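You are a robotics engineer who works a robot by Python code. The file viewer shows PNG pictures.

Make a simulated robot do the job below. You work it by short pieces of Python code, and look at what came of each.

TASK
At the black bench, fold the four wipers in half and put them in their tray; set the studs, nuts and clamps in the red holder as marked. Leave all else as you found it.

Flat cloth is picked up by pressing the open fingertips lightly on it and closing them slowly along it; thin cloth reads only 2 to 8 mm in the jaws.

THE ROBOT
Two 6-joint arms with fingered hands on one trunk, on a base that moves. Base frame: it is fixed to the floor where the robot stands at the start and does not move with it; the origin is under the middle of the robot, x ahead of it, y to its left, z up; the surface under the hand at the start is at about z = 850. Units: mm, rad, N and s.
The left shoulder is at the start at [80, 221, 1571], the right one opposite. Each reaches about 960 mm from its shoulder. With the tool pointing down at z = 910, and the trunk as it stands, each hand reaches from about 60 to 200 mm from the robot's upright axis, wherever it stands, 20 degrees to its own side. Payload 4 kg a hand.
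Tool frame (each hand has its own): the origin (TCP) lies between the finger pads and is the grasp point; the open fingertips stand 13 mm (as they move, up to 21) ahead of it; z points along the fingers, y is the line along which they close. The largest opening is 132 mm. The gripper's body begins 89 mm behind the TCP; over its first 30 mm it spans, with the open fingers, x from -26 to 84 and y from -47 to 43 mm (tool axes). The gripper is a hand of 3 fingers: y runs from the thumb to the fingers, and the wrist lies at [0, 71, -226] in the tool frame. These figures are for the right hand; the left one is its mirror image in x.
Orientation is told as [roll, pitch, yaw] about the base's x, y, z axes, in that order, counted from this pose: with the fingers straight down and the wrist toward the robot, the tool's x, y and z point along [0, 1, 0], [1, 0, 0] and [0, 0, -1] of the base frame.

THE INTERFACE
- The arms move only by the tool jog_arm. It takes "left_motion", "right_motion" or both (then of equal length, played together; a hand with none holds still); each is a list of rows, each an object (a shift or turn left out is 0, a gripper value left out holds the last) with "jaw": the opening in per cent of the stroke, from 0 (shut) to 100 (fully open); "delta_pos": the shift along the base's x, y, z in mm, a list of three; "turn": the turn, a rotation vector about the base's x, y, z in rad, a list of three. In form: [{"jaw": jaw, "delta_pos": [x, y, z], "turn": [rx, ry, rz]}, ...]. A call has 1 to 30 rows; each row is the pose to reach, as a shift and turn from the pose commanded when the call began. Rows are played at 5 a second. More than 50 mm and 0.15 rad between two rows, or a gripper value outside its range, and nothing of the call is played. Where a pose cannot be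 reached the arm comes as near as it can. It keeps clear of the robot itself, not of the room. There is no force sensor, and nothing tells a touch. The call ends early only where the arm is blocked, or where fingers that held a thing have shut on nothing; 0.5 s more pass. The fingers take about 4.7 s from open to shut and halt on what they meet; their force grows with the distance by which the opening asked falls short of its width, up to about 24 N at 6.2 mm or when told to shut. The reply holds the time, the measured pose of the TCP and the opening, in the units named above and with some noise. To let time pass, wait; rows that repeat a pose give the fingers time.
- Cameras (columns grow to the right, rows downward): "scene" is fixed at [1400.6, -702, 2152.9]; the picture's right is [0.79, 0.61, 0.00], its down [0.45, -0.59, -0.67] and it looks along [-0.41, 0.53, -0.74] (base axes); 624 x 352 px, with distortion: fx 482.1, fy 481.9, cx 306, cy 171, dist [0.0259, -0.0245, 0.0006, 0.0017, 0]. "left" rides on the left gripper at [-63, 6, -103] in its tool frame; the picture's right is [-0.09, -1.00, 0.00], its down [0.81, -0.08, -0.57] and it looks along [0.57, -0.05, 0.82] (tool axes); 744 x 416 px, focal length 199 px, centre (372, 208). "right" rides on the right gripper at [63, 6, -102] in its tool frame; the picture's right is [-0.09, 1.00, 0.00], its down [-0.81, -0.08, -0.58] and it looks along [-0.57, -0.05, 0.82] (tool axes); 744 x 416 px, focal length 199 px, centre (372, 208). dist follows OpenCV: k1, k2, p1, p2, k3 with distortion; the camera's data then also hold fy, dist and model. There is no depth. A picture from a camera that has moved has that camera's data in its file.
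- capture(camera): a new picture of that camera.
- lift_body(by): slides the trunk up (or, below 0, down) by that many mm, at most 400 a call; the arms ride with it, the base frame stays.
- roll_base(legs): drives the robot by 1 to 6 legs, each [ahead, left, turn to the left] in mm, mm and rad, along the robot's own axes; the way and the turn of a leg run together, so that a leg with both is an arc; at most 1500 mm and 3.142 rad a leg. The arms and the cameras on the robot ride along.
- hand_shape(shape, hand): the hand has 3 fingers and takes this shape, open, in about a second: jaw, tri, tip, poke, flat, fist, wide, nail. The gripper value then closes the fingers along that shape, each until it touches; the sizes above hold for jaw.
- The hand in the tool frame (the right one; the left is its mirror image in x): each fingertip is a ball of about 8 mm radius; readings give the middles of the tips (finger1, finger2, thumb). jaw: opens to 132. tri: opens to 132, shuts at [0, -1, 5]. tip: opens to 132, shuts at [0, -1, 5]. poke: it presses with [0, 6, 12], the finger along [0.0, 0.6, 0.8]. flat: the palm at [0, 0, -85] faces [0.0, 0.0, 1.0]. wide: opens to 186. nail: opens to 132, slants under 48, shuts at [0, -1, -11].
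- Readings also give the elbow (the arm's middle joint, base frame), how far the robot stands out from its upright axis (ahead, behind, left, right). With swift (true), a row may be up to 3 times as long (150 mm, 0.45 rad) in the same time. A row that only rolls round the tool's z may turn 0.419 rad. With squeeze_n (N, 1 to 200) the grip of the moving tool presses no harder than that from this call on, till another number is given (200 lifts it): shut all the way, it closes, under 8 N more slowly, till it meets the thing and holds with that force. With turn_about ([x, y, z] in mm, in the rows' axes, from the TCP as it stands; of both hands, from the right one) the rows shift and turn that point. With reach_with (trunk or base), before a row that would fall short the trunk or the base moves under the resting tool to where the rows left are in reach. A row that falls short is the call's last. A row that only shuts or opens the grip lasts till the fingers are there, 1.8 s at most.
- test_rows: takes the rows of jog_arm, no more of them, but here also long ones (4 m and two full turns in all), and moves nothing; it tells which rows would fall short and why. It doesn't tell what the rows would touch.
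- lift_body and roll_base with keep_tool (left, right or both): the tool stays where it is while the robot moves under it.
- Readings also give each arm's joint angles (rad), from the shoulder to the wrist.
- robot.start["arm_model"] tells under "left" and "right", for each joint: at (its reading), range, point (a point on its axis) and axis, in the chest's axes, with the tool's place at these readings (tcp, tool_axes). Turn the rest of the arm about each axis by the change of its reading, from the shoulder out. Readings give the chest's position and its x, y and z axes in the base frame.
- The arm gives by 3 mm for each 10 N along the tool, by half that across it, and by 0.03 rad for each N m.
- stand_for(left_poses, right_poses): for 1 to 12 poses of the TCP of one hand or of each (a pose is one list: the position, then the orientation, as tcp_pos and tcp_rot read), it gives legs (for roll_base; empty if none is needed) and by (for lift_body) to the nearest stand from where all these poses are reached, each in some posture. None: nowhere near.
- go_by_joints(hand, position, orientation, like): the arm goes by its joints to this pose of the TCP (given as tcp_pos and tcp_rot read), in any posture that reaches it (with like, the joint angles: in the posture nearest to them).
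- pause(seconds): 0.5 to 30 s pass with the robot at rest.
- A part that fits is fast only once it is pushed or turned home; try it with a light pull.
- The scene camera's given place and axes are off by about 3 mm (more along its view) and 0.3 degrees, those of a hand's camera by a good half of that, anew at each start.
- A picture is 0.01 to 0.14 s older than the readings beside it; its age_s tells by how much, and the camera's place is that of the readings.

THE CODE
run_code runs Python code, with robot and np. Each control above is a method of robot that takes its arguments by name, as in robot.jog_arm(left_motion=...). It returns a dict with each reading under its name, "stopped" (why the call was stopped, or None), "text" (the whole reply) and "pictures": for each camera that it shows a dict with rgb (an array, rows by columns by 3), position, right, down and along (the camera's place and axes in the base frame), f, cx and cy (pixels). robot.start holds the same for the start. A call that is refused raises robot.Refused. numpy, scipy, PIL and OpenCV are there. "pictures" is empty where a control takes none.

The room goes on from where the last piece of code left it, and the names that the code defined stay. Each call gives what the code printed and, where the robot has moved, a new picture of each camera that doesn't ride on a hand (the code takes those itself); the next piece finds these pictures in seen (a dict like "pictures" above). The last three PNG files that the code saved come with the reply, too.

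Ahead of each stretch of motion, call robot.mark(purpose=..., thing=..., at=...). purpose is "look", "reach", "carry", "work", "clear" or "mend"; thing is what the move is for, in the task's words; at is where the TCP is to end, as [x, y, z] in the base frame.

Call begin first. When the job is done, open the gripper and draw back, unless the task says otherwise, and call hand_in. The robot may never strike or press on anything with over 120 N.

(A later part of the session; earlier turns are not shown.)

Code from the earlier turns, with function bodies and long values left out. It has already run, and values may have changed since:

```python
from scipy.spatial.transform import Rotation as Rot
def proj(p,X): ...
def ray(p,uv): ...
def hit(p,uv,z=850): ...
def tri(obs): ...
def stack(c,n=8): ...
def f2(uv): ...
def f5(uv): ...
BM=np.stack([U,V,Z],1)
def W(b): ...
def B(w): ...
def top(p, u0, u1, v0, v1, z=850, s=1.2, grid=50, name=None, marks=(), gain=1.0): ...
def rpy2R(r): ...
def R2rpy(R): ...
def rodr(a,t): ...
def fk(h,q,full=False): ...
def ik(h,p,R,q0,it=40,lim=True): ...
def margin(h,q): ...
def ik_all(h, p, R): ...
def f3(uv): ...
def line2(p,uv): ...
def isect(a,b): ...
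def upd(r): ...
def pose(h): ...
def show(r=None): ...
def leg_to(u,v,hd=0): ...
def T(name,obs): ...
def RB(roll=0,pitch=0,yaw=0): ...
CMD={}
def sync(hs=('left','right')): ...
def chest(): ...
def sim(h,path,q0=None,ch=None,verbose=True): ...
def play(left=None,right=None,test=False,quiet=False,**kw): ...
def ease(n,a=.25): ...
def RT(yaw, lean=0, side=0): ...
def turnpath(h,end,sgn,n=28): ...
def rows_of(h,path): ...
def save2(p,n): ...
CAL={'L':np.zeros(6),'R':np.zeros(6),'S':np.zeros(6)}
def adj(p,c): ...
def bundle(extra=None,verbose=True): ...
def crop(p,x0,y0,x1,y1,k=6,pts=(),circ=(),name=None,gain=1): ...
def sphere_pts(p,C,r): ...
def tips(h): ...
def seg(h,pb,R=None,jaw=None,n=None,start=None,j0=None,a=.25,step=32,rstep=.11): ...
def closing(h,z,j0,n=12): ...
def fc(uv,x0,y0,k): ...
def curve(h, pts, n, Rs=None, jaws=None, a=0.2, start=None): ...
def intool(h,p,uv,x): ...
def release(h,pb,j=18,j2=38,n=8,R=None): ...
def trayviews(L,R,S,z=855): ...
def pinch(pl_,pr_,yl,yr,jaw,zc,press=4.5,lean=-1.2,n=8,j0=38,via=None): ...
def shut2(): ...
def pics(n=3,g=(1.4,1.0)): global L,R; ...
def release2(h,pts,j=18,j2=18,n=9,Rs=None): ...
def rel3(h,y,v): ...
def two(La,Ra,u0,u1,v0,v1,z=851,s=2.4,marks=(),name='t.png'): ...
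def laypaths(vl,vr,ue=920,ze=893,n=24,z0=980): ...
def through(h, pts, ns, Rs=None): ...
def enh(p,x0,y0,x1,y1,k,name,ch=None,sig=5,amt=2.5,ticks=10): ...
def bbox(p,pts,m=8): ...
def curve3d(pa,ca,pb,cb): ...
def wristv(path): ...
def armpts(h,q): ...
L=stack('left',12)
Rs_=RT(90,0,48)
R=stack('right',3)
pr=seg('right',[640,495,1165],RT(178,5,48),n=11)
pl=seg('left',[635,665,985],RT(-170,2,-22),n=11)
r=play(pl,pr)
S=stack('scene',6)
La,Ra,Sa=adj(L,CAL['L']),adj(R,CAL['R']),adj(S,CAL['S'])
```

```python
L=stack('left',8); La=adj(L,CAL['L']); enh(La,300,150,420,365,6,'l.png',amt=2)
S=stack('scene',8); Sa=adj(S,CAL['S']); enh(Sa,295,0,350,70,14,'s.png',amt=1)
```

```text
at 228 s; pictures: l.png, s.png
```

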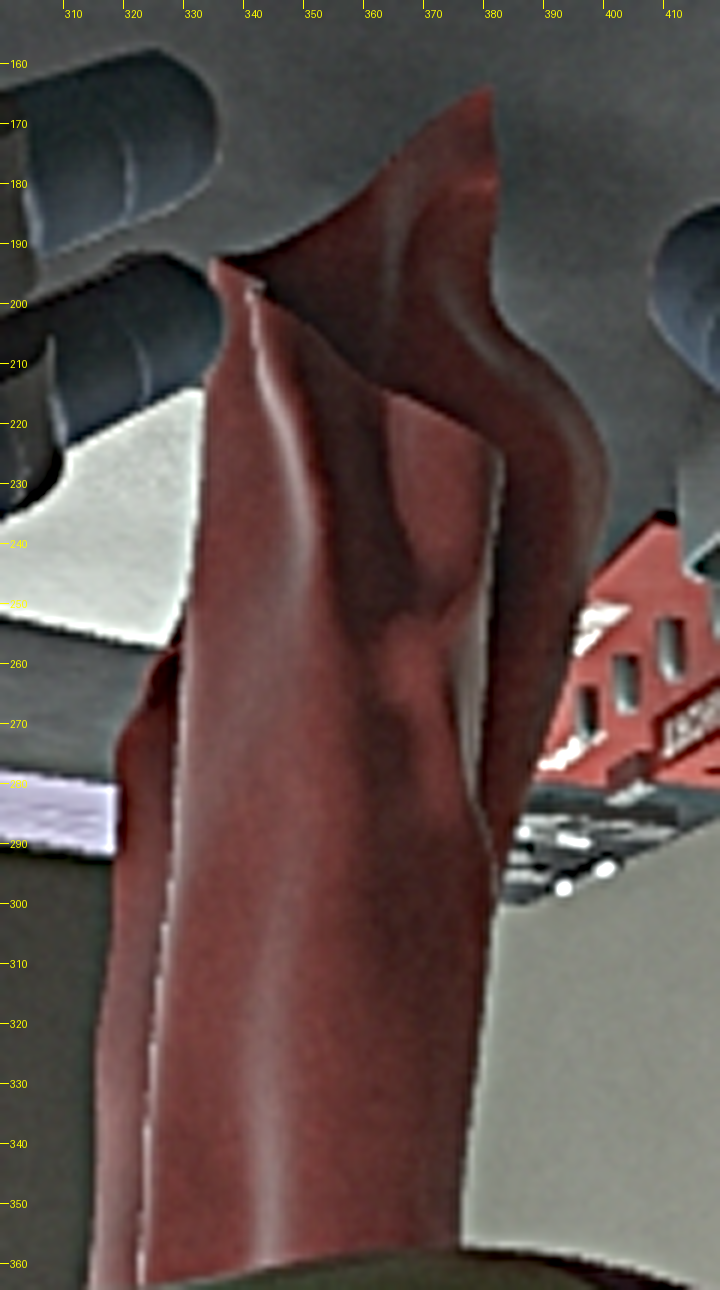

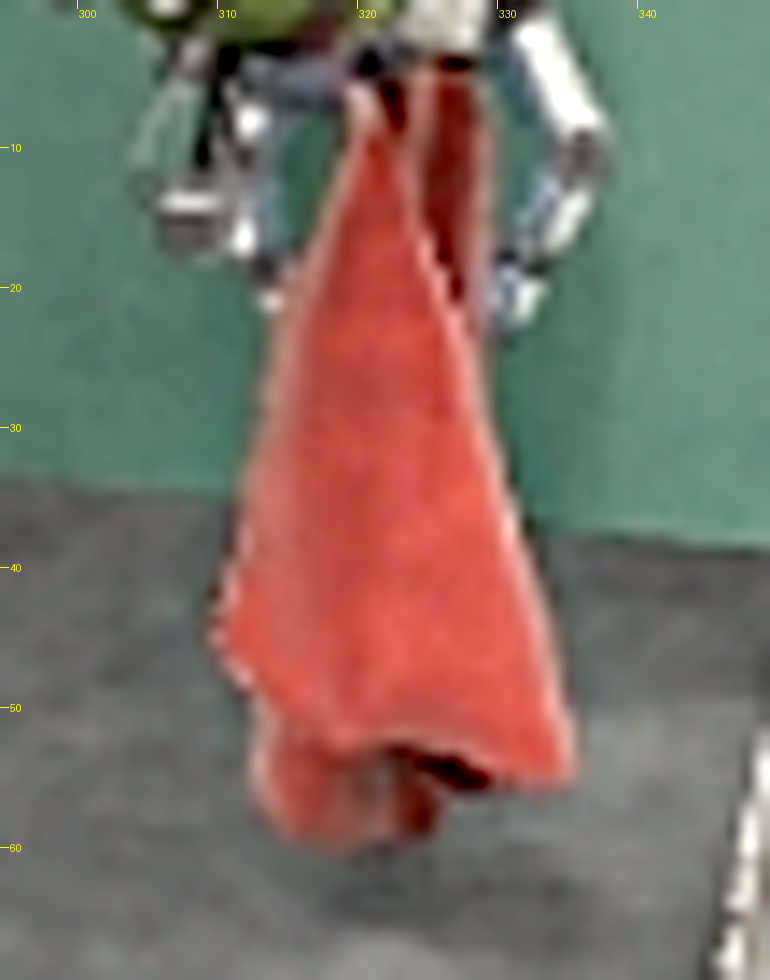

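```python
Pr=np.mean(tips('right'),0); print(B(Pr))
def onsphere(p,px,c,rad):
    d=ray(p,px); o=np.array(p['position'])-c; b=d@o; D=b*b-(o@o-rad*rad)
    return [B(p['position']+d*t) for t in ([-b-np.sqrt(D),-b+np.sqrt(D)] if D>0 else [-b])]
for rad in(235,245,252): print('C2',rad,onsphere(La,(383,224),Pr,rad))
T('C4',[(La,(381,164)),(Sa,(324,59))]);T('C4b',[(La,(381,164)),(Sa,(318,60))])
T('fold',[(La,(335,192)),(Sa,(313,55))])
T('Q',[(La,(320,270)),(Sa,(310,45))])
T('C3',[(La,(400,232)),(Sa,(335.3,55))])
for rad in(215,225,235): print('C3',rad,onsphere(Sa,(335.3,55),Pr,rad))
print(B(La['position']))
```

```text
[ 640.6  500.1 1161. ]
C2 235 [array([ 637.1,  681.4, 1011.5]), array([676.6, 547.6, 933.6])]
C2 245 [array([ 630.7,  703.1, 1024.1]), array([683. , 525.9, 921. ])]
C2 252 [array([ 626.9,  715.9, 1031.6]), array([686.8, 513.1, 913.6])]
C4 [660.1 568.2 851.5] [[-2.8, -0.4], [0.9, -0.1]]
C4b [647.1 563.7 848.7] [[-12.5, -1.7], [3.9, -0.2]]
fold [610.2 534.4 890. ] [[0.3, 0.0], [-0.1, -0.0]]
Q [609.1 473.  981.1] [[-1.3, 0.1], [0.4, 0.1]]
C3 [714.2 509.2 919.4] [[-0.4, -0.1], [0.2, -0.0]]
C3 215 [array([ 729.2,  365.7, 1018.4]), array([722.6, 426.6, 976.2])]
C3 225 [array([ 732.7,  333.9, 1040.4]), array([719.1, 458.4, 954.2])]
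C3 235 [array([ 735.1,  312.7, 1055.1]), array([716.8, 479.6, 939.6])]
[ 614.1  759.  1056.7]
at 228 s; pictures: none, as the robot has not moved
```

```python
def RZ(a): return Rot.from_rotvec([0,0,np.radians(a)]).as_matrix()
for psi in(15,30,45):
    for tau in(45,60,70):
        R_=RZ(-psi)@RT(-180,0,-tau)
        p=seg('left',[675,540,940],R_,n=12); print(psi,tau,end=' '); sim('left',p); w=B(p[-1][0]+R_@np.array([0,71,-226])); print('    wrist',w)
for psi in(10,20,30):
    for tau in(48,65):
        R_=RZ(psi)@RT(180,0,tau)
        p=seg('right',[640,495,1165],R_,n=8); print(psi,tau,end=' '); sim('right',p)
```

```text
15 45 left err 0.0620 maxstep 0.06 margins [1.79, 1.09, 0.27, 2.07, 0.49, 0.0] end [0.0, 0.06, 1.86, 0.79, -1.3, -3.0] min|j6| 1.30
    wrist [ 647.8  712.7 1099.8]
15 60 left err 0.1237 maxstep 0.09 margins [1.75, 1.09, 0.27, 1.79, 0.49, 0.0] end [0.09, 0.07, 1.71, 1.07, -1.27, -3.0] min|j6| 1.27
    wrist [ 657.1  747.4 1053. ]
15 70 left err 0.1736 maxstep 0.10 margins [1.71, 1.09, 0.27, 1.61, 0.49, 0.0] end [0.12, 0.08, 1.59, 1.26, -1.26, -3.0] min|j6| 1.26
    wrist [ 661.4  763.5 1017.3]
30 45 left err 0.2600 maxstep 0.07 margins [1.79, 1.1, 0.27, 1.95, 0.49, 0.0] end [0.0, 0.19, 1.7, 0.92, -1.47, -3.0] min|j6| 1.47
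    wrist [ 693.4  713.9 1099.8]
30 60 left err 0.2760 maxstep 0.10 margins [1.74, 1.1, 0.28, 1.71, 0.49, 0.0] end [0.07, 0.22, 1.52, 1.15, -1.47, -3.0] min|j6| 1.46
    wrist [ 711.4  745.  1053. ]
30 70 left err 0.2957 maxstep 0.12 margins [1.71, 1.1, 0.28, 1.56, 0.49, 0.0] end [0.1, 0.25, 1.38, 1.3, -1.48, -3.0] min|j6| 1.46
    wrist [ 719.7  759.4 1017.3]
45 45 left err 0.4384 maxstep 0.10 margins [1.78, 1.1, 0.28, 1.87, 0.38, 0.0] end [-0.02, 0.32, 1.53, 0.99, -1.63, -3.0] min|j6| 1.52
    wrist [ 737.8  703.2 1099.8]
45 60 left err 0.4308 maxstep 0.13 margins [1.74, 1.1, 0.28, 1.68, 0.36, 0.0] end [0.03, 0.38, 1.29, 1.18, -1.65, -3.0] min|j6| 1.52
    wrist [ 763.2  728.6 1053. ]
45 70 left err 0.4409 maxstep 0.16 margins [1.71, 1.1, 0.28, 1.56, 0.35, 0.0] end [0.05, 0.43, 1.11, 1.3, -1.66, -3.0] min|j6| 1.53
    wrist [ 775.   740.4 1017.3]
10 48 right err 0.0000 maxstep 0.04 margins [1.68, 1.36, 0.13, 2.21, 0.31, 0.54] end [-0.13, 0.3, 2.31, 0.65, -1.7, -2.46] min|j6| 1.62
10 65 right err 0.0000 maxstep 0.08 margins [1.69, 1.33, 0.13, 1.95, 0.4, 0.56] end [-0.03, 0.18, 2.25, 0.91, -1.47, -2.44] min|j6| 1.47
20 48 right err 0.0000 maxstep 0.07 margins [1.68, 1.36, 0.14, 2.06, 0.27, 0.43] end [-0.11, 0.35, 2.21, 0.8, -1.74, -2.57] min|j6| 1.62
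20 65 right err 0.0000 maxstep 0.11 margins [1.69, 1.35, 0.14, 1.81, 0.4, 0.46] end [-0.02, 0.26, 2.13, 1.05, -1.55, -2.54] min|j6| 1.55
30 48 right err 0.0000 maxstep 0.09 margins [1.68, 1.36, 0.14, 1.93, 0.22, 0.33] end [-0.11, 0.41, 2.1, 0.93, -1.78, -2.67] min|j6| 1.62
30 65 right err 0.0000 maxstep 0.13 margins [1.69, 1.36, 0.14, 1.69, 0.37, 0.37] end [-0.03, 0.34, 2.0, 1.17, -1.63, -2.63] min|j6| 1.60
at 228 s; pictures: none, as the robot has not moved
```

```python
for psi in(45,60,75):
    for tau in(48,60):
        for P_ in([640,495,1172],[600,500,1172]):
            R_=RZ(psi)@RT(180,0,tau)
            p=seg('right',P_,R_,n=12); print(psi,tau,P_,end=' '); sim('right',p)
```

```text
45 48 [640, 495, 1172] right err 0.0000 maxstep 0.09 margins [1.68, 1.36, 0.14, 1.77, 0.13, 0.2] end [-0.12, 0.51, 1.94, 1.09, -1.88, -2.81] min|j6| 1.62
45 48 [600, 500, 1172] right err 0.0000 maxstep 0.08 margins [1.68, 1.36, 0.13, 1.77, 0.11, 0.26] end [-0.14, 0.44, 2.08, 1.09, -1.9, -2.74] min|j6| 1.62
45 60 [640, 495, 1172] right err 0.0000 maxstep 0.10 margins [1.68, 1.36, 0.14, 1.62, 0.2, 0.24] end [-0.08, 0.48, 1.85, 1.25, -1.8, -2.76] min|j6| 1.62
45 60 [600, 500, 1172] right err 0.0000 maxstep 0.10 margins [1.68, 1.36, 0.13, 1.61, 0.2, 0.31] end [-0.09, 0.4, 2.0, 1.25, -1.81, -2.69] min|j6| 1.62
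60 48 [640, 495, 1172] right err 0.0000 maxstep 0.11 margins [1.68, 1.36, 0.14, 1.65, 0.02, 0.06] end [-0.16, 0.6, 1.78, 1.21, -1.98, -2.95] min|j6| 1.62
60 48 [600, 500, 1172] right err 0.0000 maxstep 0.11 margins [1.68, 1.36, 0.14, 1.64, 0.01, 0.13] end [-0.18, 0.52, 1.92, 1.23, -1.99, -2.87] min|j6| 1.62
60 60 [640, 495, 1172] right err 0.0000 maxstep 0.13 margins [1.69, 1.36, 0.14, 1.51, 0.07, 0.12] end [-0.13, 0.59, 1.67, 1.35, -1.93, -2.89] min|j6| 1.62
60 60 [600, 500, 1172] right err 0.0000 maxstep 0.12 margins [1.69, 1.36, 0.14, 1.5, 0.07, 0.19] end [-0.15, 0.5, 1.82, 1.36, -1.93, -2.81] min|j6| 1.62
75 48 [640, 495, 1172] right err 0.1502 maxstep 0.13 margins [1.66, 1.37, 0.14, 1.56, 0.0, 0.0] end [-0.21, 0.69, 1.61, 1.3, -2.01, -3.0] min|j6| 1.62
75 48 [600, 500, 1172] right err 0.1258 maxstep 0.13 margins [1.63, 1.36, 0.14, 1.54, 0.0, 0.01] end [-0.23, 0.61, 1.77, 1.33, -2.01, -2.99] min|j6| 1.62
75 60 [640, 495, 1172] right err 0.0892 maxstep 0.14 margins [1.68, 1.37, 0.15, 1.44, 0.0, 0.0] end [-0.19, 0.69, 1.48, 1.42, -2.01, -3.0] min|j6| 1.62
75 60 [600, 500, 1172] right err 0.0789 maxstep 0.14 margins [1.66, 1.36, 0.14, 1.41, 0.0, 0.08] end [-0.21, 0.6, 1.65, 1.45, -2.01, -2.92] min|j6| 1.62
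at 228 s; pictures: none, as the robot has not moved
```

```python
robot.mark(purpose='mend',thing='pink wiper',at=W([630,560,945]).tolist())
pr=seg('right',[625,495,1182],RZ(55)@RT(180,0,55),n=13)
pl=seg('left',[645,625,985],RT(-178,0,-38),n=13)
sim('right',pr);sim('left',pl);wristv(pl)
r=play(pl,pr); print(r['right_fingertips']); Lprev=La
pics(1)
```

```text
right err 0.0000 maxstep 0.10 margins [1.68, 1.36, 0.14, 1.59, 0.08, 0.19] end [-0.12, 0.55, 1.83, 1.28, -1.93, -2.81] min|j6| 1.62
left err 0.0000 maxstep 0.03 margins [1.72, 1.09, 0.26, 2.28, 0.49, 0.13] end [0.15, -0.06, 2.19, 0.58, -1.42, -2.87] min|j6| 1.42
wrist v max 762 u max 574
t 230.9 stopped None
  left [644.8 624.8 984.7] rpy [  37.9   -1.2 -178.3] open 45.2 q [0.15, -0.07, 2.22, 0.57, -1.42, -2.87]
  right [ 624.3  495.9 1181.9] rpy [ -54.8   -0.1 -124.8] open 0.0 q [-0.13, 0.54, 1.86, 1.28, -1.93, -2.8]
  base [173.8 494.6] hd -0.58 chest [ 176.4  496.3 1388.6]
[[12.6, 4.0, 6.9], [-11.8, 1.9, 4.9], [-0.3, -8.4, 5.6]]
at 232 s; pictures: scene, l.png, r.png
```

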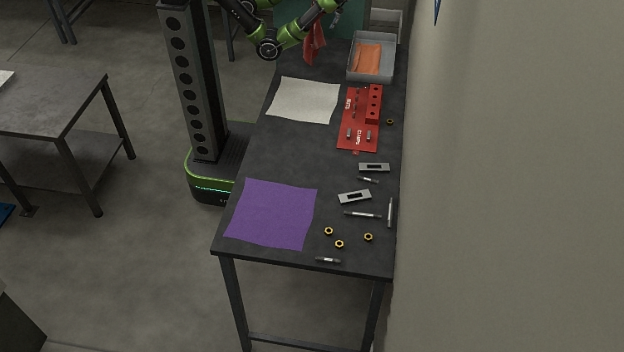

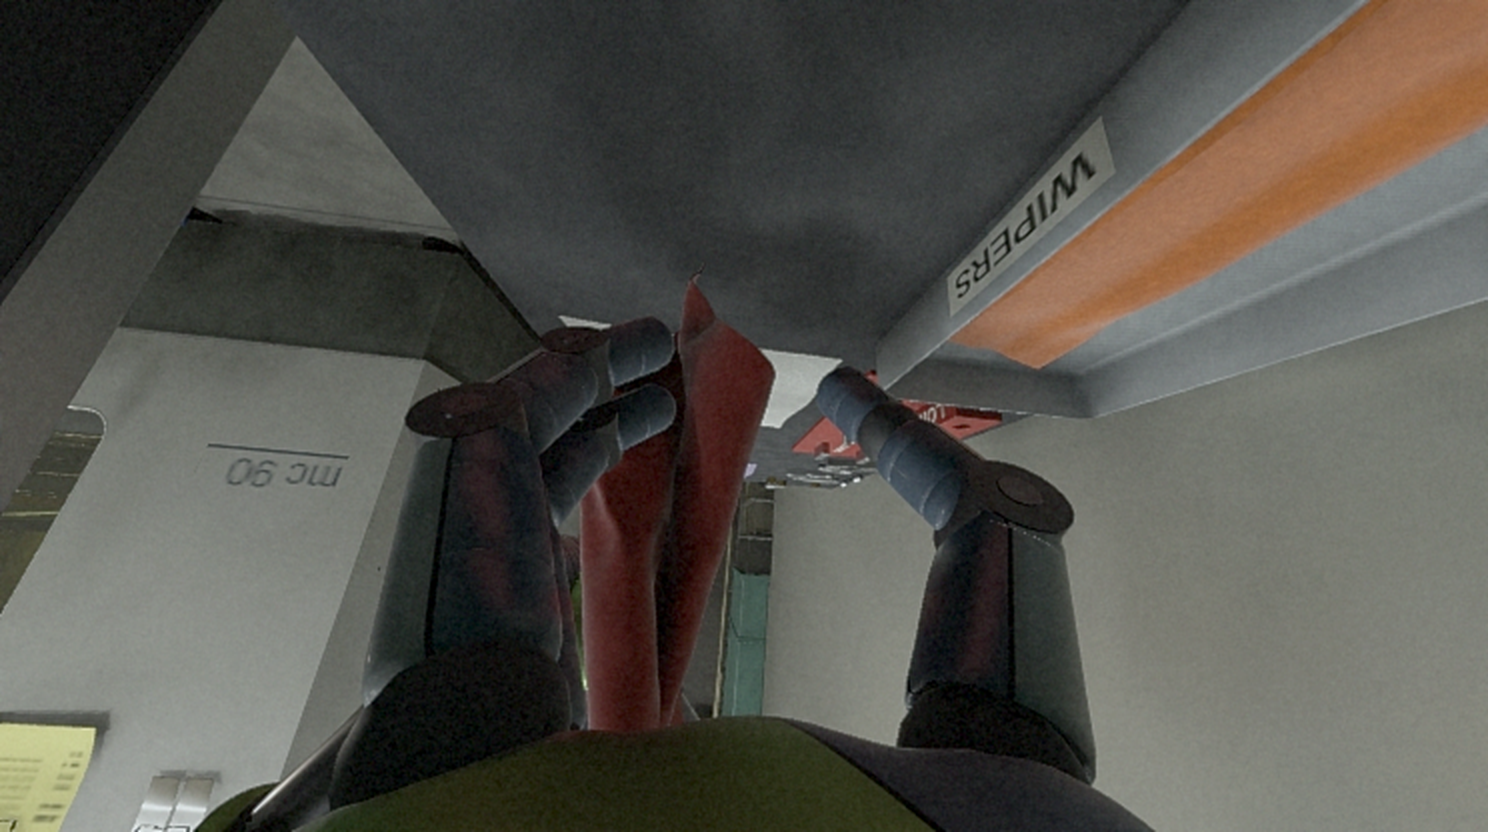

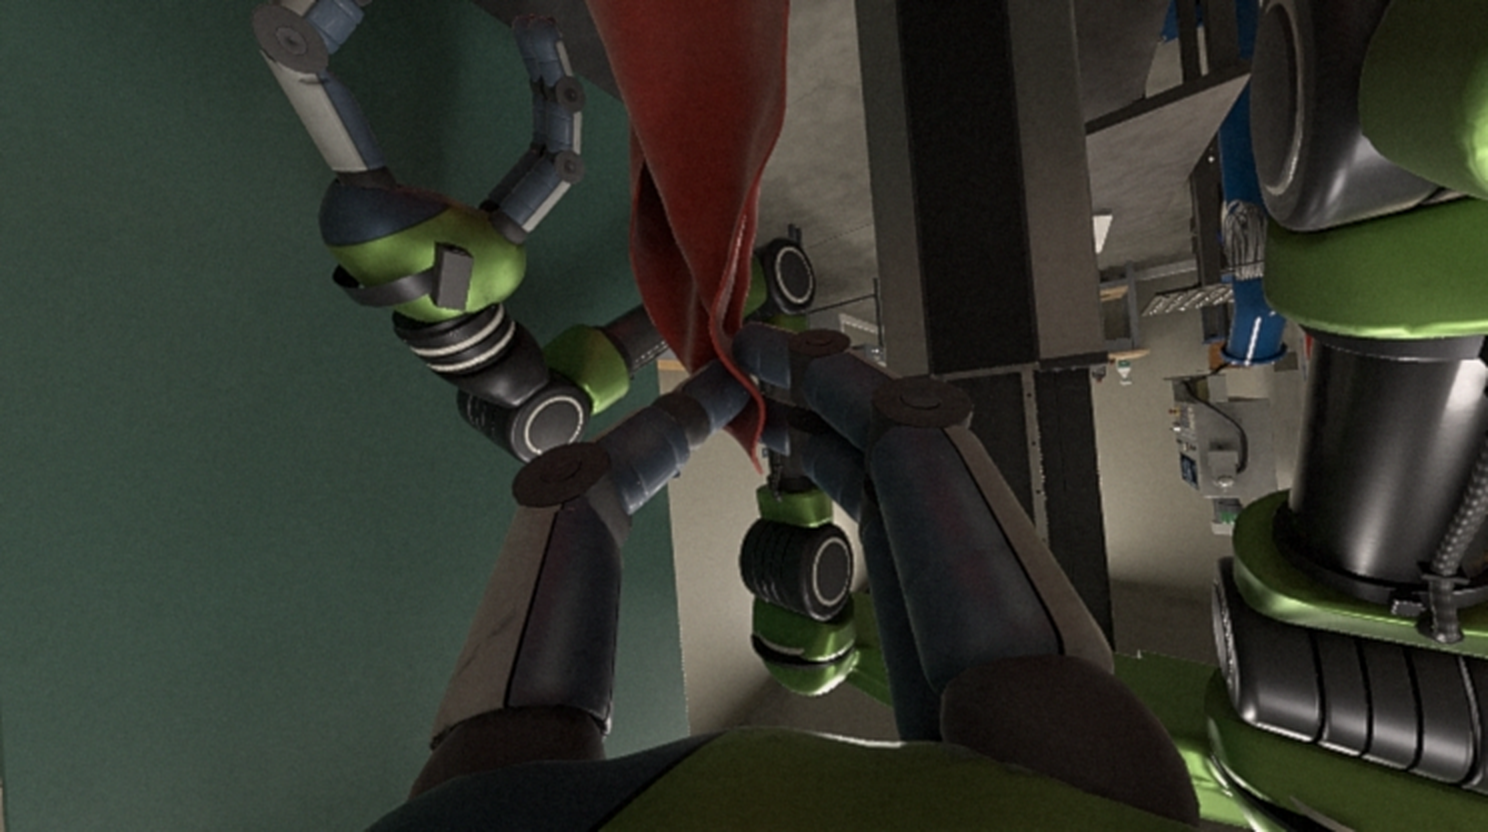

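```python
L=stack('left',8); La=adj(L,CAL['L']); enh(La,290,90,450,365,5,'l.png',amt=2)
S=stack('scene',8); Sa=adj(S,CAL['S']); enh(Sa,290,0,350,70,14,'s.png',amt=1)
```

```text
at 232 s; pictures: l.png, s.png
```

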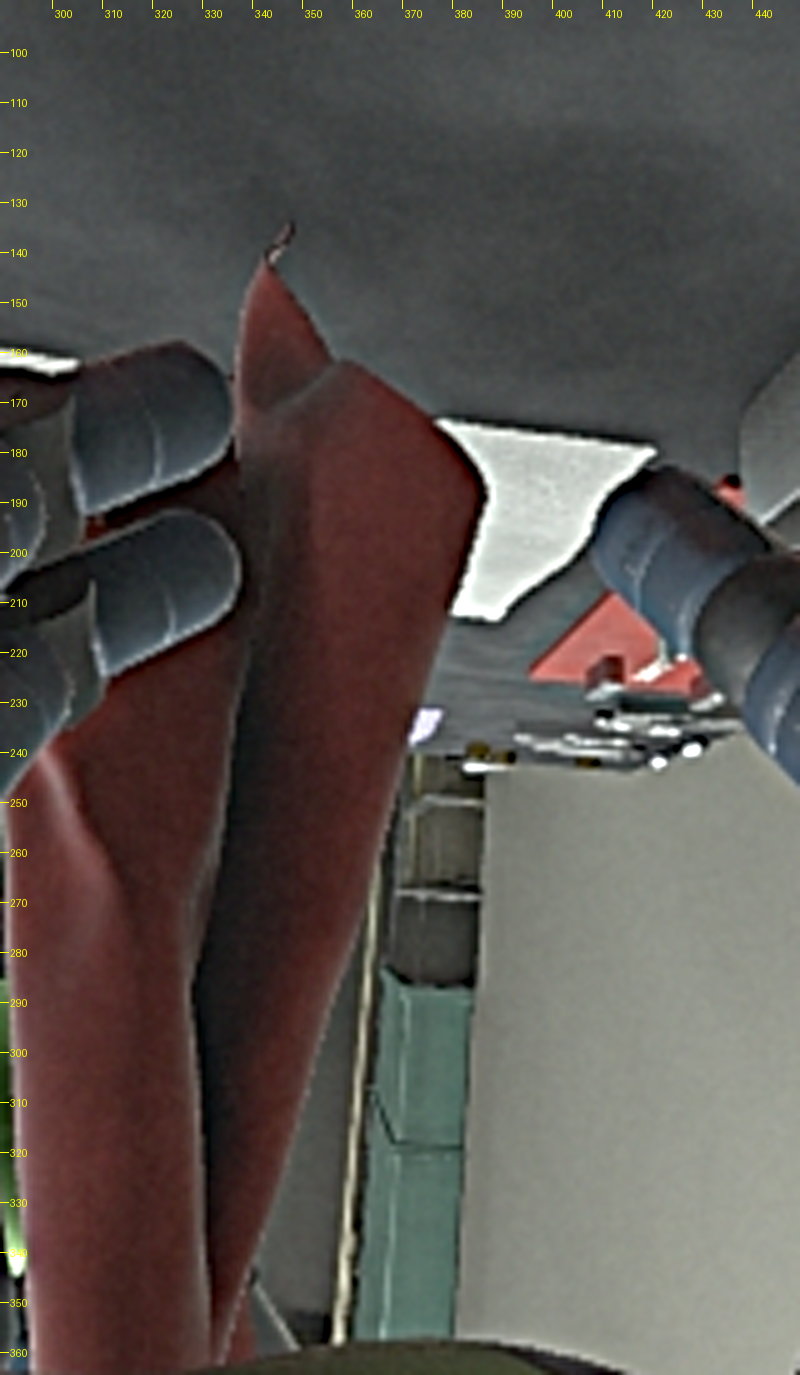

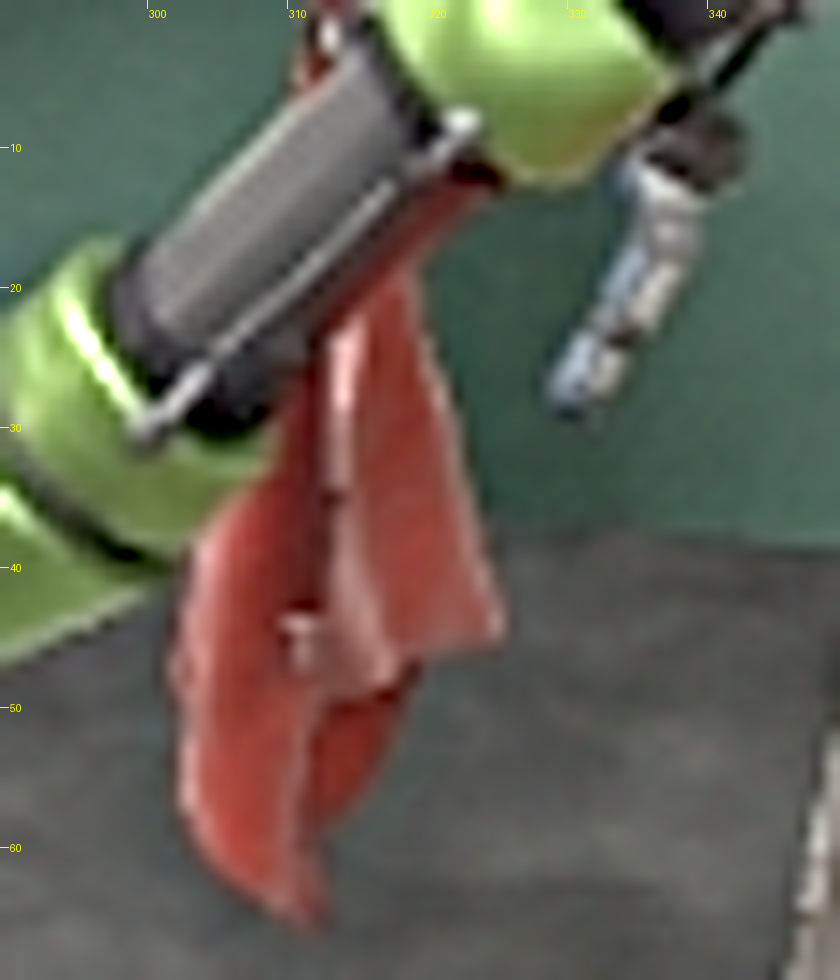

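```python
Pr=np.mean(tips('right'),0); print(B(Pr))
for rad in(240,248): print('C2',rad,onsphere(La,(339,200),Pr,rad)[-1])
T('C4',[(La,(348,134)),(Sa,(312,66))]);T('fl',[(La,(386,187)),(Sa,(325.5,44))])
print(B(La['position']))
# previous estimate turned with the hand
for nm,x in(('C2',[680,535,925]),('fold',[610,534,890]),('flute',[714,509,919])):
    print(nm,B(Pr)+RZ(55)@(np.array(x)-[640.6,500.1,1161.]))
```

```text
[ 621.   499.2 1178.4]
C2 240 [611.  479.3 939.4]
C2 248 [609.4 461.8 933.5]
C4 [612.5 504.4 851.9] [[-0.8, 0.0], [0.2, 0.1]]
fl [663.6 549.  943.3] [[-0.2, -0.0], [0.0, 0.0]]
[ 635.8  737.4 1026.5]
C2 [615.  551.5 942.4]
fold [575.7 493.6 907.4]
flute [655.8 564.4 936.4]
at 232 s; pictures: none, as the robot has not moved
```

```python
Rl=RZ(-6)@RT(-180,0,-46)
pl=seg('left',[616,582,968],Rl,jaw=22,j0=35,n=6)
sim('left',pl);wristv(pl)
r=play(pl); Lprev=La
L=stack('left',8); La=adj(L,CAL['L']); enh(La,290,90,470,365,5,'l.png',amt=2)
S=stack('scene',6); Sa=adj(S,CAL['S']); enh(Sa,290,0,350,70,10,'s.png',amt=1)
```

```text
left err 0.0000 maxstep 0.04 margins [1.72, 1.01, 0.37, 2.09, 0.59, 0.04] end [0.12, -0.14, 2.15, 0.77, -1.34, -2.96] min|j6| 1.34
wrist v max 761 u max 573
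t 233.3 stopped None
  left [615.6 581.3 968. ] rpy [ 45.7  -0.2 174.1] open 28.2 q [0.12, -0.15, 2.17, 0.76, -1.34, -2.96]
  right [ 624.8  495.4 1181.9] rpy [ -54.8   -0.1 -124.9] open 0.0 q [-0.13, 0.54, 1.86, 1.28, -1.93, -2.8]
  base [173.8 494.6] hd -0.58 chest [ 176.2  496.2 1388.6]
at 235 s; pictures: scene, l.png, s.png
```

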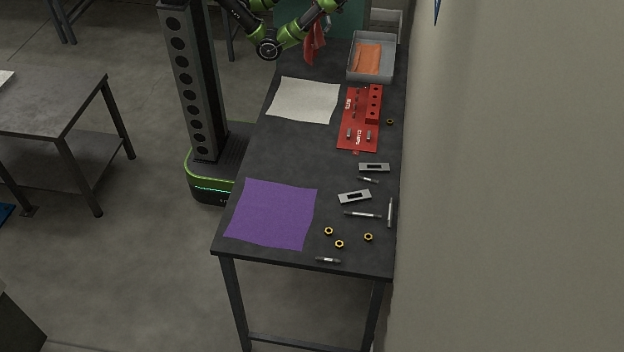

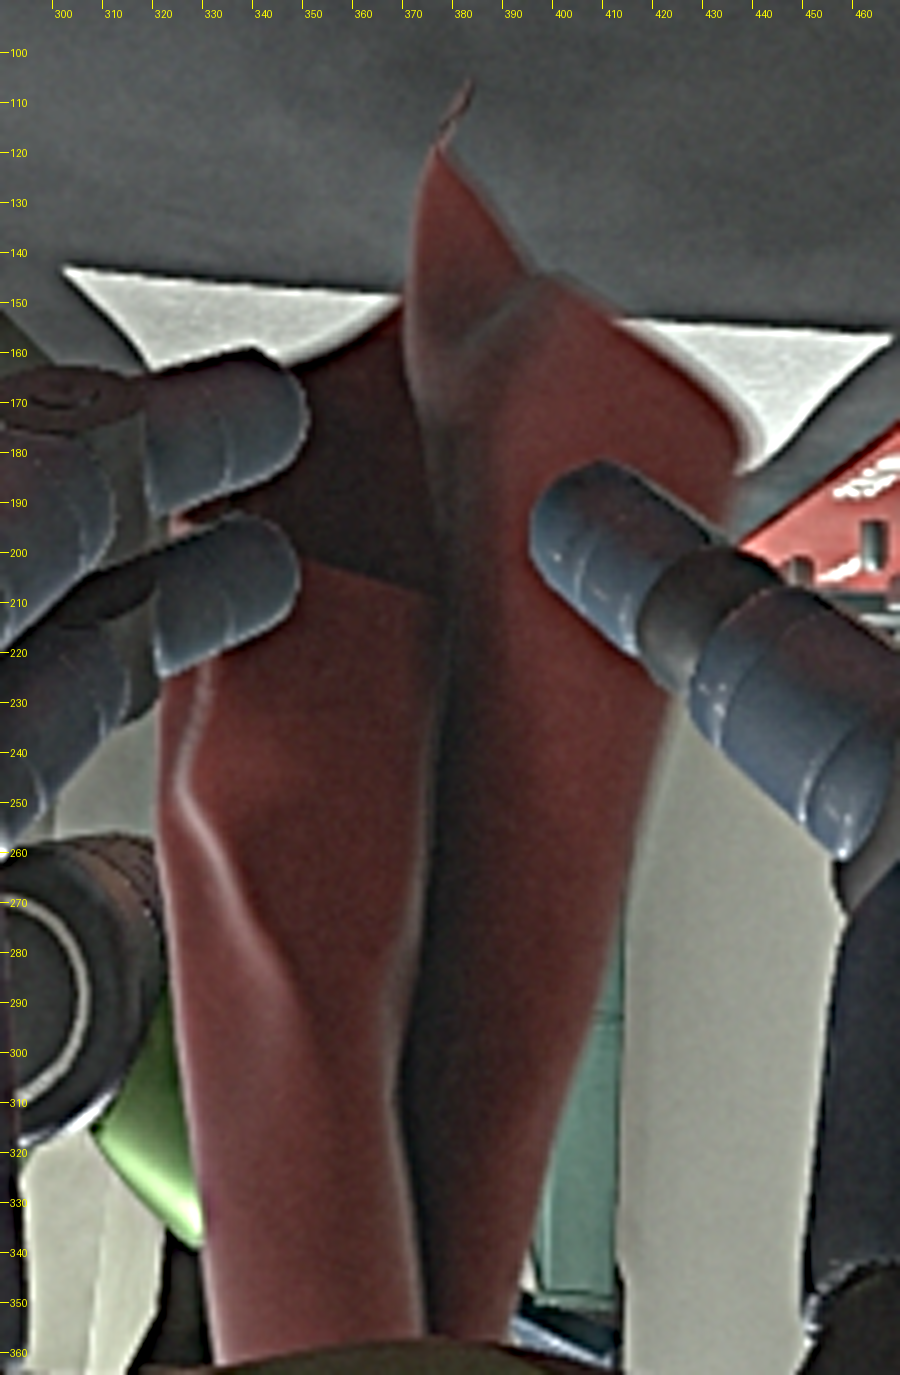

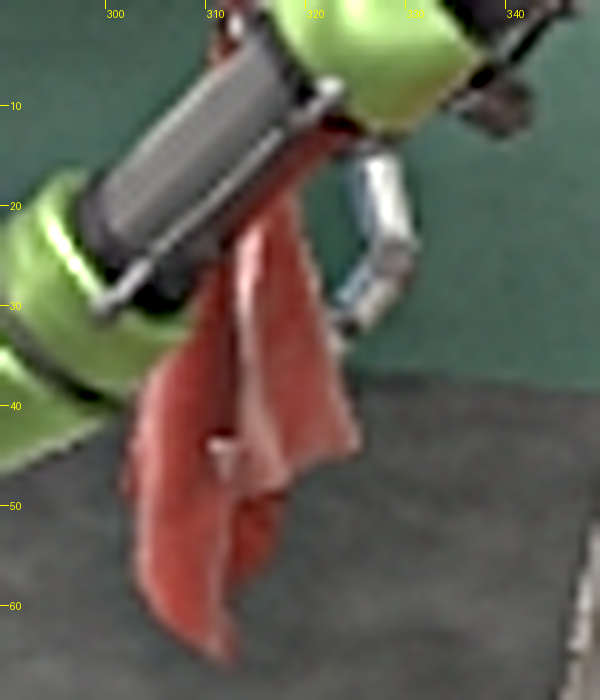

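```python
_=curve3d(La,[(378,225),(376.5,245),(373.5,275),(369,297),(370,320),(373,345)],Lprev,[(339.5,200),(338.5,218),(335.5,245),(332.5,265),(328.5,286),(329.5,310),(331.5,340),(332,358)])
T('kink',[(La,(325.5,247)),(Lprev,(298,241))]);T('C4',[(La,(383,106)),(Lprev,(348,134))]);T('fl',[(La,(437,182)),(Lprev,(386,187))])
for v in(500,515,530,545):
    d=BM.T@ray(La,(378,209)); o=B(La['position']); x=o+d*(v-o[1])/d[1]; print(x,np.linalg.norm(x-B(Pr)))
print([B(x) for x in tips('left')])
```

```text
(378, 225) [619.2 544.  981.2] 0.1
(376.5, 245) [619.1 540.8 996.5] 0.2
(373.5, 275) [ 618.   527.9 1021.3] 0.0
(369, 297) [ 614.7  503.7 1045. ] 0.0
(370, 320) [ 616.1  453.6 1082.7] 0.0
(373, 345) [ 621.4  432.8 1118. ] 0.0
kink [ 573.5  510.8 1002.3] [[2.5, 0.2], [-2.2, -0.3]]
C4 [616.6 537.2 874.7] [[-0.1, 1.6], [0.1, -1.2]]
fl [662.7 551.5 945.3] [[1.0, -1.0], [-0.7, 0.7]]
[617.6 500.  961.3] 217.10611342322431
[617.9 515.  963.8] 215.22552143009938
[618.2 530.  966.3] 214.40896138639368
[618.4 545.  968.7] 214.66857578495208
[array([594.6, 588.8, 956.3]), array([592.5, 570.9, 973. ]), array([638.6, 575.4, 965.1])]
at 235 s; pictures: none, as the robot has not moved
```

```python
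pl=curve('left',[[610,560,984],[607,544,988],[600,526,988]],6,Rs=[Rl]*3,jaws=[22]*4)
sim('left',pl)
r=play(pl)
L=stack('left',1); enh(L,290,90,470,365,4,'r.png',amt=1)
r=play([CMD['left']+(0,)],squeeze_n=12); print(r['left_fingertips'])
L=stack('left',3); enh(L,290,90,470,365,4,'l.png',amt=1)
```

```text
left err 0.0000 maxstep 0.04 margins [1.76, 0.99, 0.33, 2.1, 0.67, 0.06] end [-0.06, -0.16, 2.24, 0.64, -1.28, -2.79] min|j6| 1.28
t 236.9 stopped None
  left [599.8 525.5 987.9] rpy [ 45.7  -0.2 174.1] open 27.9 q [-0.07, -0.17, 2.25, 0.63, -1.28, -2.78]
  right [ 624.8  495.2 1181.9] rpy [ -54.8   -0.1 -124.9] open 0.0 q [-0.13, 0.54, 1.86, 1.28, -1.93, -2.8]
  base [173.8 494.6] hd -0.58 chest [ 176.2  496.  1388.6]
t 239.3 stopped None
  left [599.8 525.5 987.9] rpy [ 45.7  -0.2 174.1] open 0.0 q [-0.07, -0.17, 2.25, 0.63, -1.28, -2.78]
  right [ 624.9  495.2 1181.9] rpy [ -54.8   -0.1 -124.9] open 0.0 q [-0.13, 0.54, 1.86, 1.28, -1.93, -2.8]
  base [173.8 494.6] hd -0.58 chest [ 176.3  496.  1388.6]
[[-12.0, 1.3, 6.6], [12.1, 0.8, 6.2], [-0.3, -4.2, 3.9]]
at 240 s; pictures: scene, r.png, l.png
```

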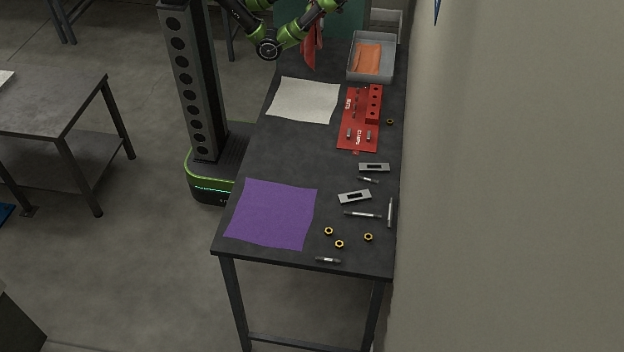

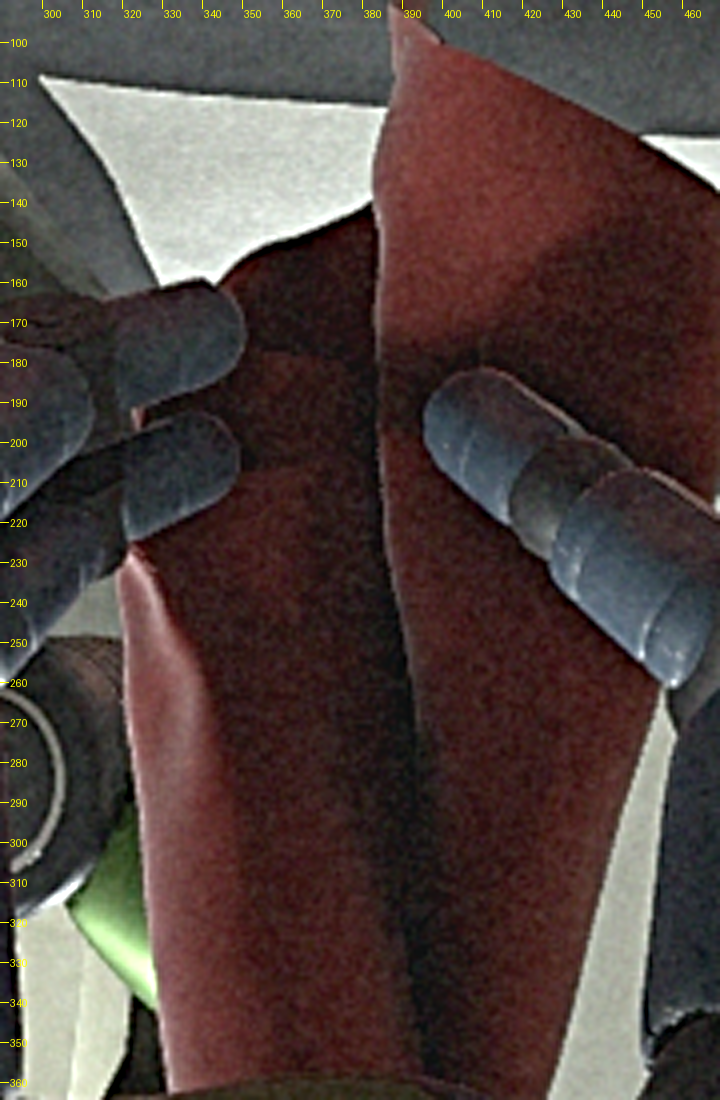

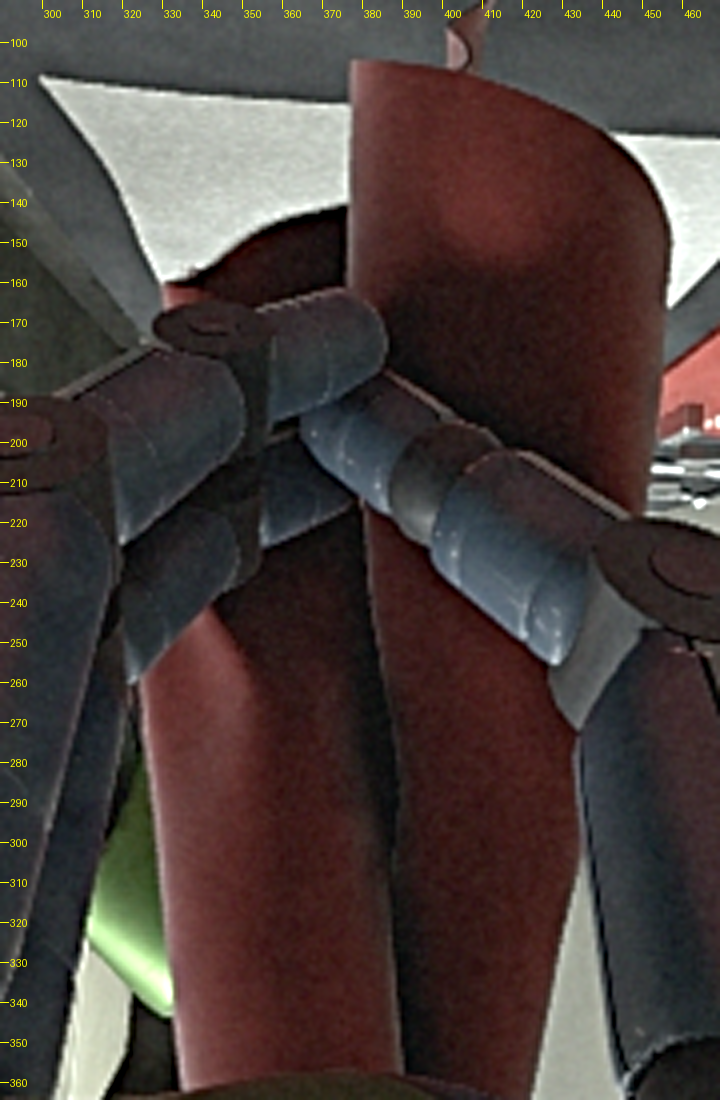

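```python
for tau in(45,60,75):
    for P_ in([650,520,1130],[700,520,1130]):
        p=seg('left',P_,RT(-180,0,-tau),n=12); print(tau,P_,end=' '); sim('left',p); wristv(p)
for tau in(45,60,75):
    for P_ in([650,470,1180],[700,470,1180]):
        p=seg('right',P_,RT(180,0,tau),n=14); print(tau,P_,end=' '); sim('right',p)
```

```text
45 [650, 520, 1130] left err 0.0000 maxstep 0.04 margins [1.77, 1.0, 0.2, 2.23, 0.38, 0.22] end [-0.1, 0.18, 2.36, 0.49, -1.63, -2.46] min|j6| 1.29
wrist v max 695 u max 579
45 [700, 520, 1130] left err 0.0000 maxstep 0.05 margins [1.78, 1.0, 0.31, 2.23, 0.42, 0.22] end [-0.09, 0.28, 2.21, 0.5, -1.59, -2.49] min|j6| 1.29
wrist v max 695 u max 629
60 [650, 520, 1130] left err 0.0001 maxstep 0.04 margins [1.81, 1.0, 0.25, 2.13, 0.59, 0.22] end [0.01, 0.07, 2.32, 0.74, -1.41, -2.44] min|j6| 1.28
wrist v max 716 u max 579
60 [700, 520, 1130] left err 0.0001 maxstep 0.04 margins [1.81, 1.0, 0.33, 2.12, 0.62, 0.22] end [0.01, 0.19, 2.17, 0.74, -1.39, -2.47] min|j6| 1.28
wrist v max 716 u max 629
75 [650, 520, 1130] left err 0.0000 maxstep 0.04 margins [1.79, 0.99, 0.32, 1.87, 0.72, 0.22] end [0.08, -0.02, 2.23, 0.99, -1.21, -2.49] min|j6| 1.21
wrist v max 738 u max 579
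75 [700, 520, 1130] left err 0.0000 maxstep 0.04 margins [1.8, 1.0, 0.33, 1.87, 0.72, 0.22] end [0.07, 0.1, 2.09, 0.99, -1.19, -2.51] min|j6| 1.19
wrist v max 738 u max 629
45 [650, 470, 1180] right err 0.0000 maxstep 0.08 margins [1.75, 1.47, 0.18, 1.6, 0.09, 0.2] end [-0.12, 0.32, 2.39, 0.5, -1.77, -2.38] min|j6| 1.77
45 [700, 470, 1180] right err 0.0000 maxstep 0.08 margins [1.75, 1.56, 0.34, 1.6, 0.09, 0.2] end [-0.1, 0.4, 2.23, 0.5, -1.71, -2.42] min|j6| 1.71
60 [650, 470, 1180] right err 0.0000 maxstep 0.06 margins [1.75, 1.35, 0.2, 1.59, 0.09, 0.2] end [-0.01, 0.19, 2.36, 0.72, -1.54, -2.33] min|j6| 1.54
60 [700, 470, 1180] right err 0.0000 maxstep 0.06 margins [1.75, 1.45, 0.36, 1.59, 0.09, 0.2] end [-0.01, 0.29, 2.21, 0.73, -1.49, -2.37] min|j6| 1.49
75 [650, 470, 1180] right err 0.0000 maxstep 0.06 margins [1.75, 1.23, 0.27, 1.59, 0.1, 0.2] end [0.06, 0.08, 2.3, 0.94, -1.3, -2.35] min|j6| 1.30
75 [700, 470, 1180] right err 0.0000 maxstep 0.06 margins [1.75, 1.34, 0.42, 1.59, 0.1, 0.2] end [0.05, 0.19, 2.15, 0.95, -1.27, -2.38] min|j6| 1.27
at 240 s; pictures: none, as the robot has not moved
```

```python
robot.mark(purpose='mend',thing='pink wiper',at=W([660,515,1140]).tolist())
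pr=[CMD['right']+(None,)]*2+seg('right',[660,460,1185],RT(180,0,68),n=13)
pl=curve('left',[[625,570,1010],[665,575,1120]],15,Rs=[RT(-183,0,-48),RT(-180,0,-55)],jaws=[18,22,22])
sim('right',pr);sim('left',pl);wristv(pl)
r=play(pl,pr); print(r['right_fingertips'])
pics(1)
```

```text
right err 0.0000 maxstep 0.05 margins [1.74, 1.31, 0.26, 1.59, 0.08, 0.19] end [0.06, 0.16, 2.31, 0.86, -1.43, -2.34] min|j6| 1.43
left err 0.0000 maxstep 0.04 margins [1.73, 0.99, 0.29, 2.08, 0.49, 0.16] end [0.14, 0.13, 2.27, 0.78, -1.52, -2.55] min|j6| 1.28
wrist v max 760 u max 594
t 243.2 stopped None
  left [ 664.6  574.2 1119.8] rpy [  54.6    0.2 -179.9] open 28.2 q [0.13, 0.12, 2.3, 0.77, -1.52, -2.55]
  right [ 660.4  460.5 1185.4] rpy [-68.    0.  179.9] open 0.0 q [0.06, 0.16, 2.32, 0.86, -1.43, -2.34]
  base [173.8 494.6] hd -0.58 chest [ 176.1  495.9 1388.6]
[[12.6, 4.0, 6.9], [-11.8, 1.9, 4.9], [-0.3, -8.4, 5.6]]
at 244 s; pictures: scene, l.png, r.png
```

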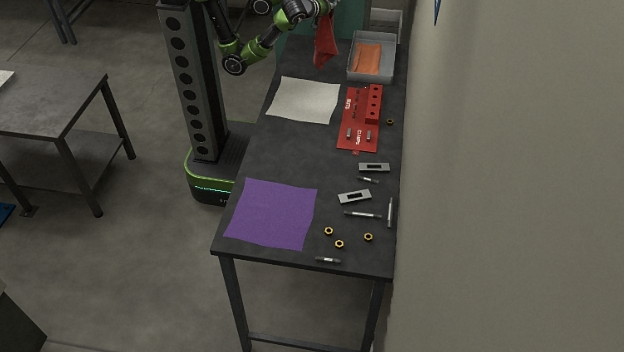

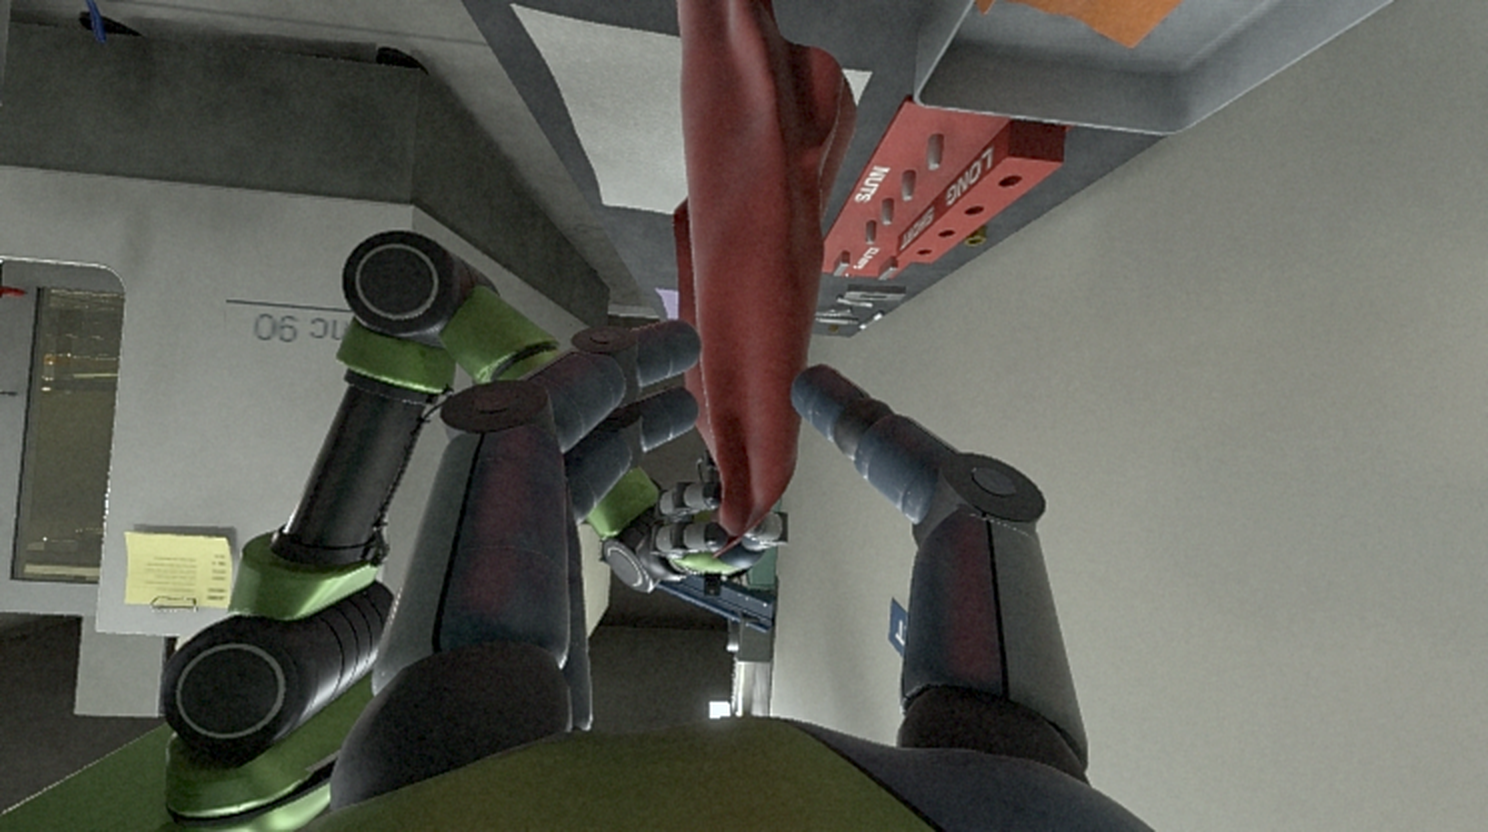

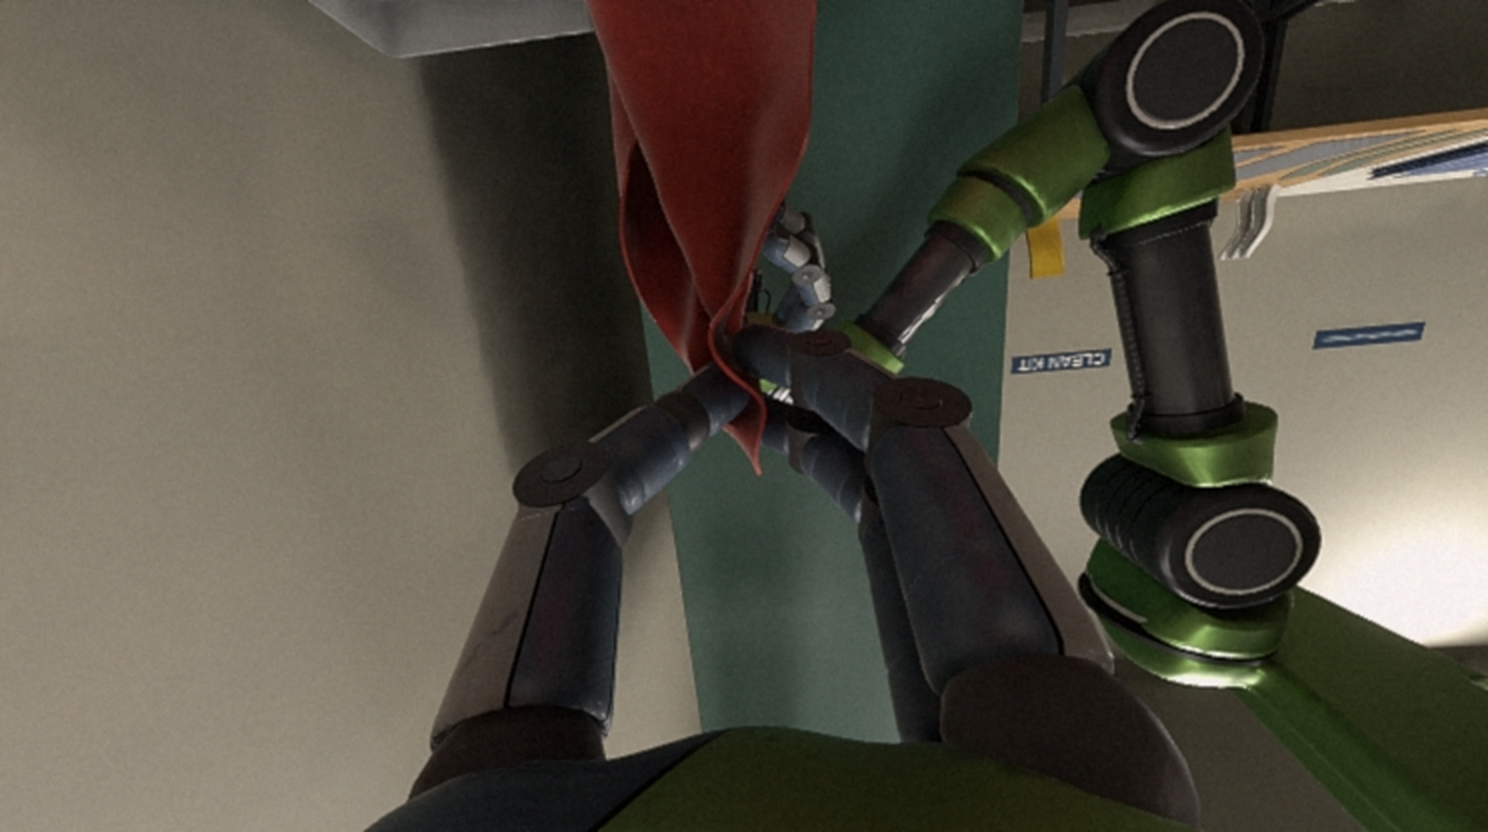

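```python
L=stack('left',8); La=adj(L,CAL['L']); enh(La,280,0,470,330,4,'l.png',amt=2)
R=stack('right',8); Ra=adj(R,CAL['R']); enh(Ra,280,0,470,280,4,'r.png',amt=2)
S=stack('scene',6); Sa=adj(S,CAL['S']); enh(Sa,295,0,355,70,10,'s.png',amt=1)
```

```text
at 245 s; pictures: l.png, r.png, s.png
```

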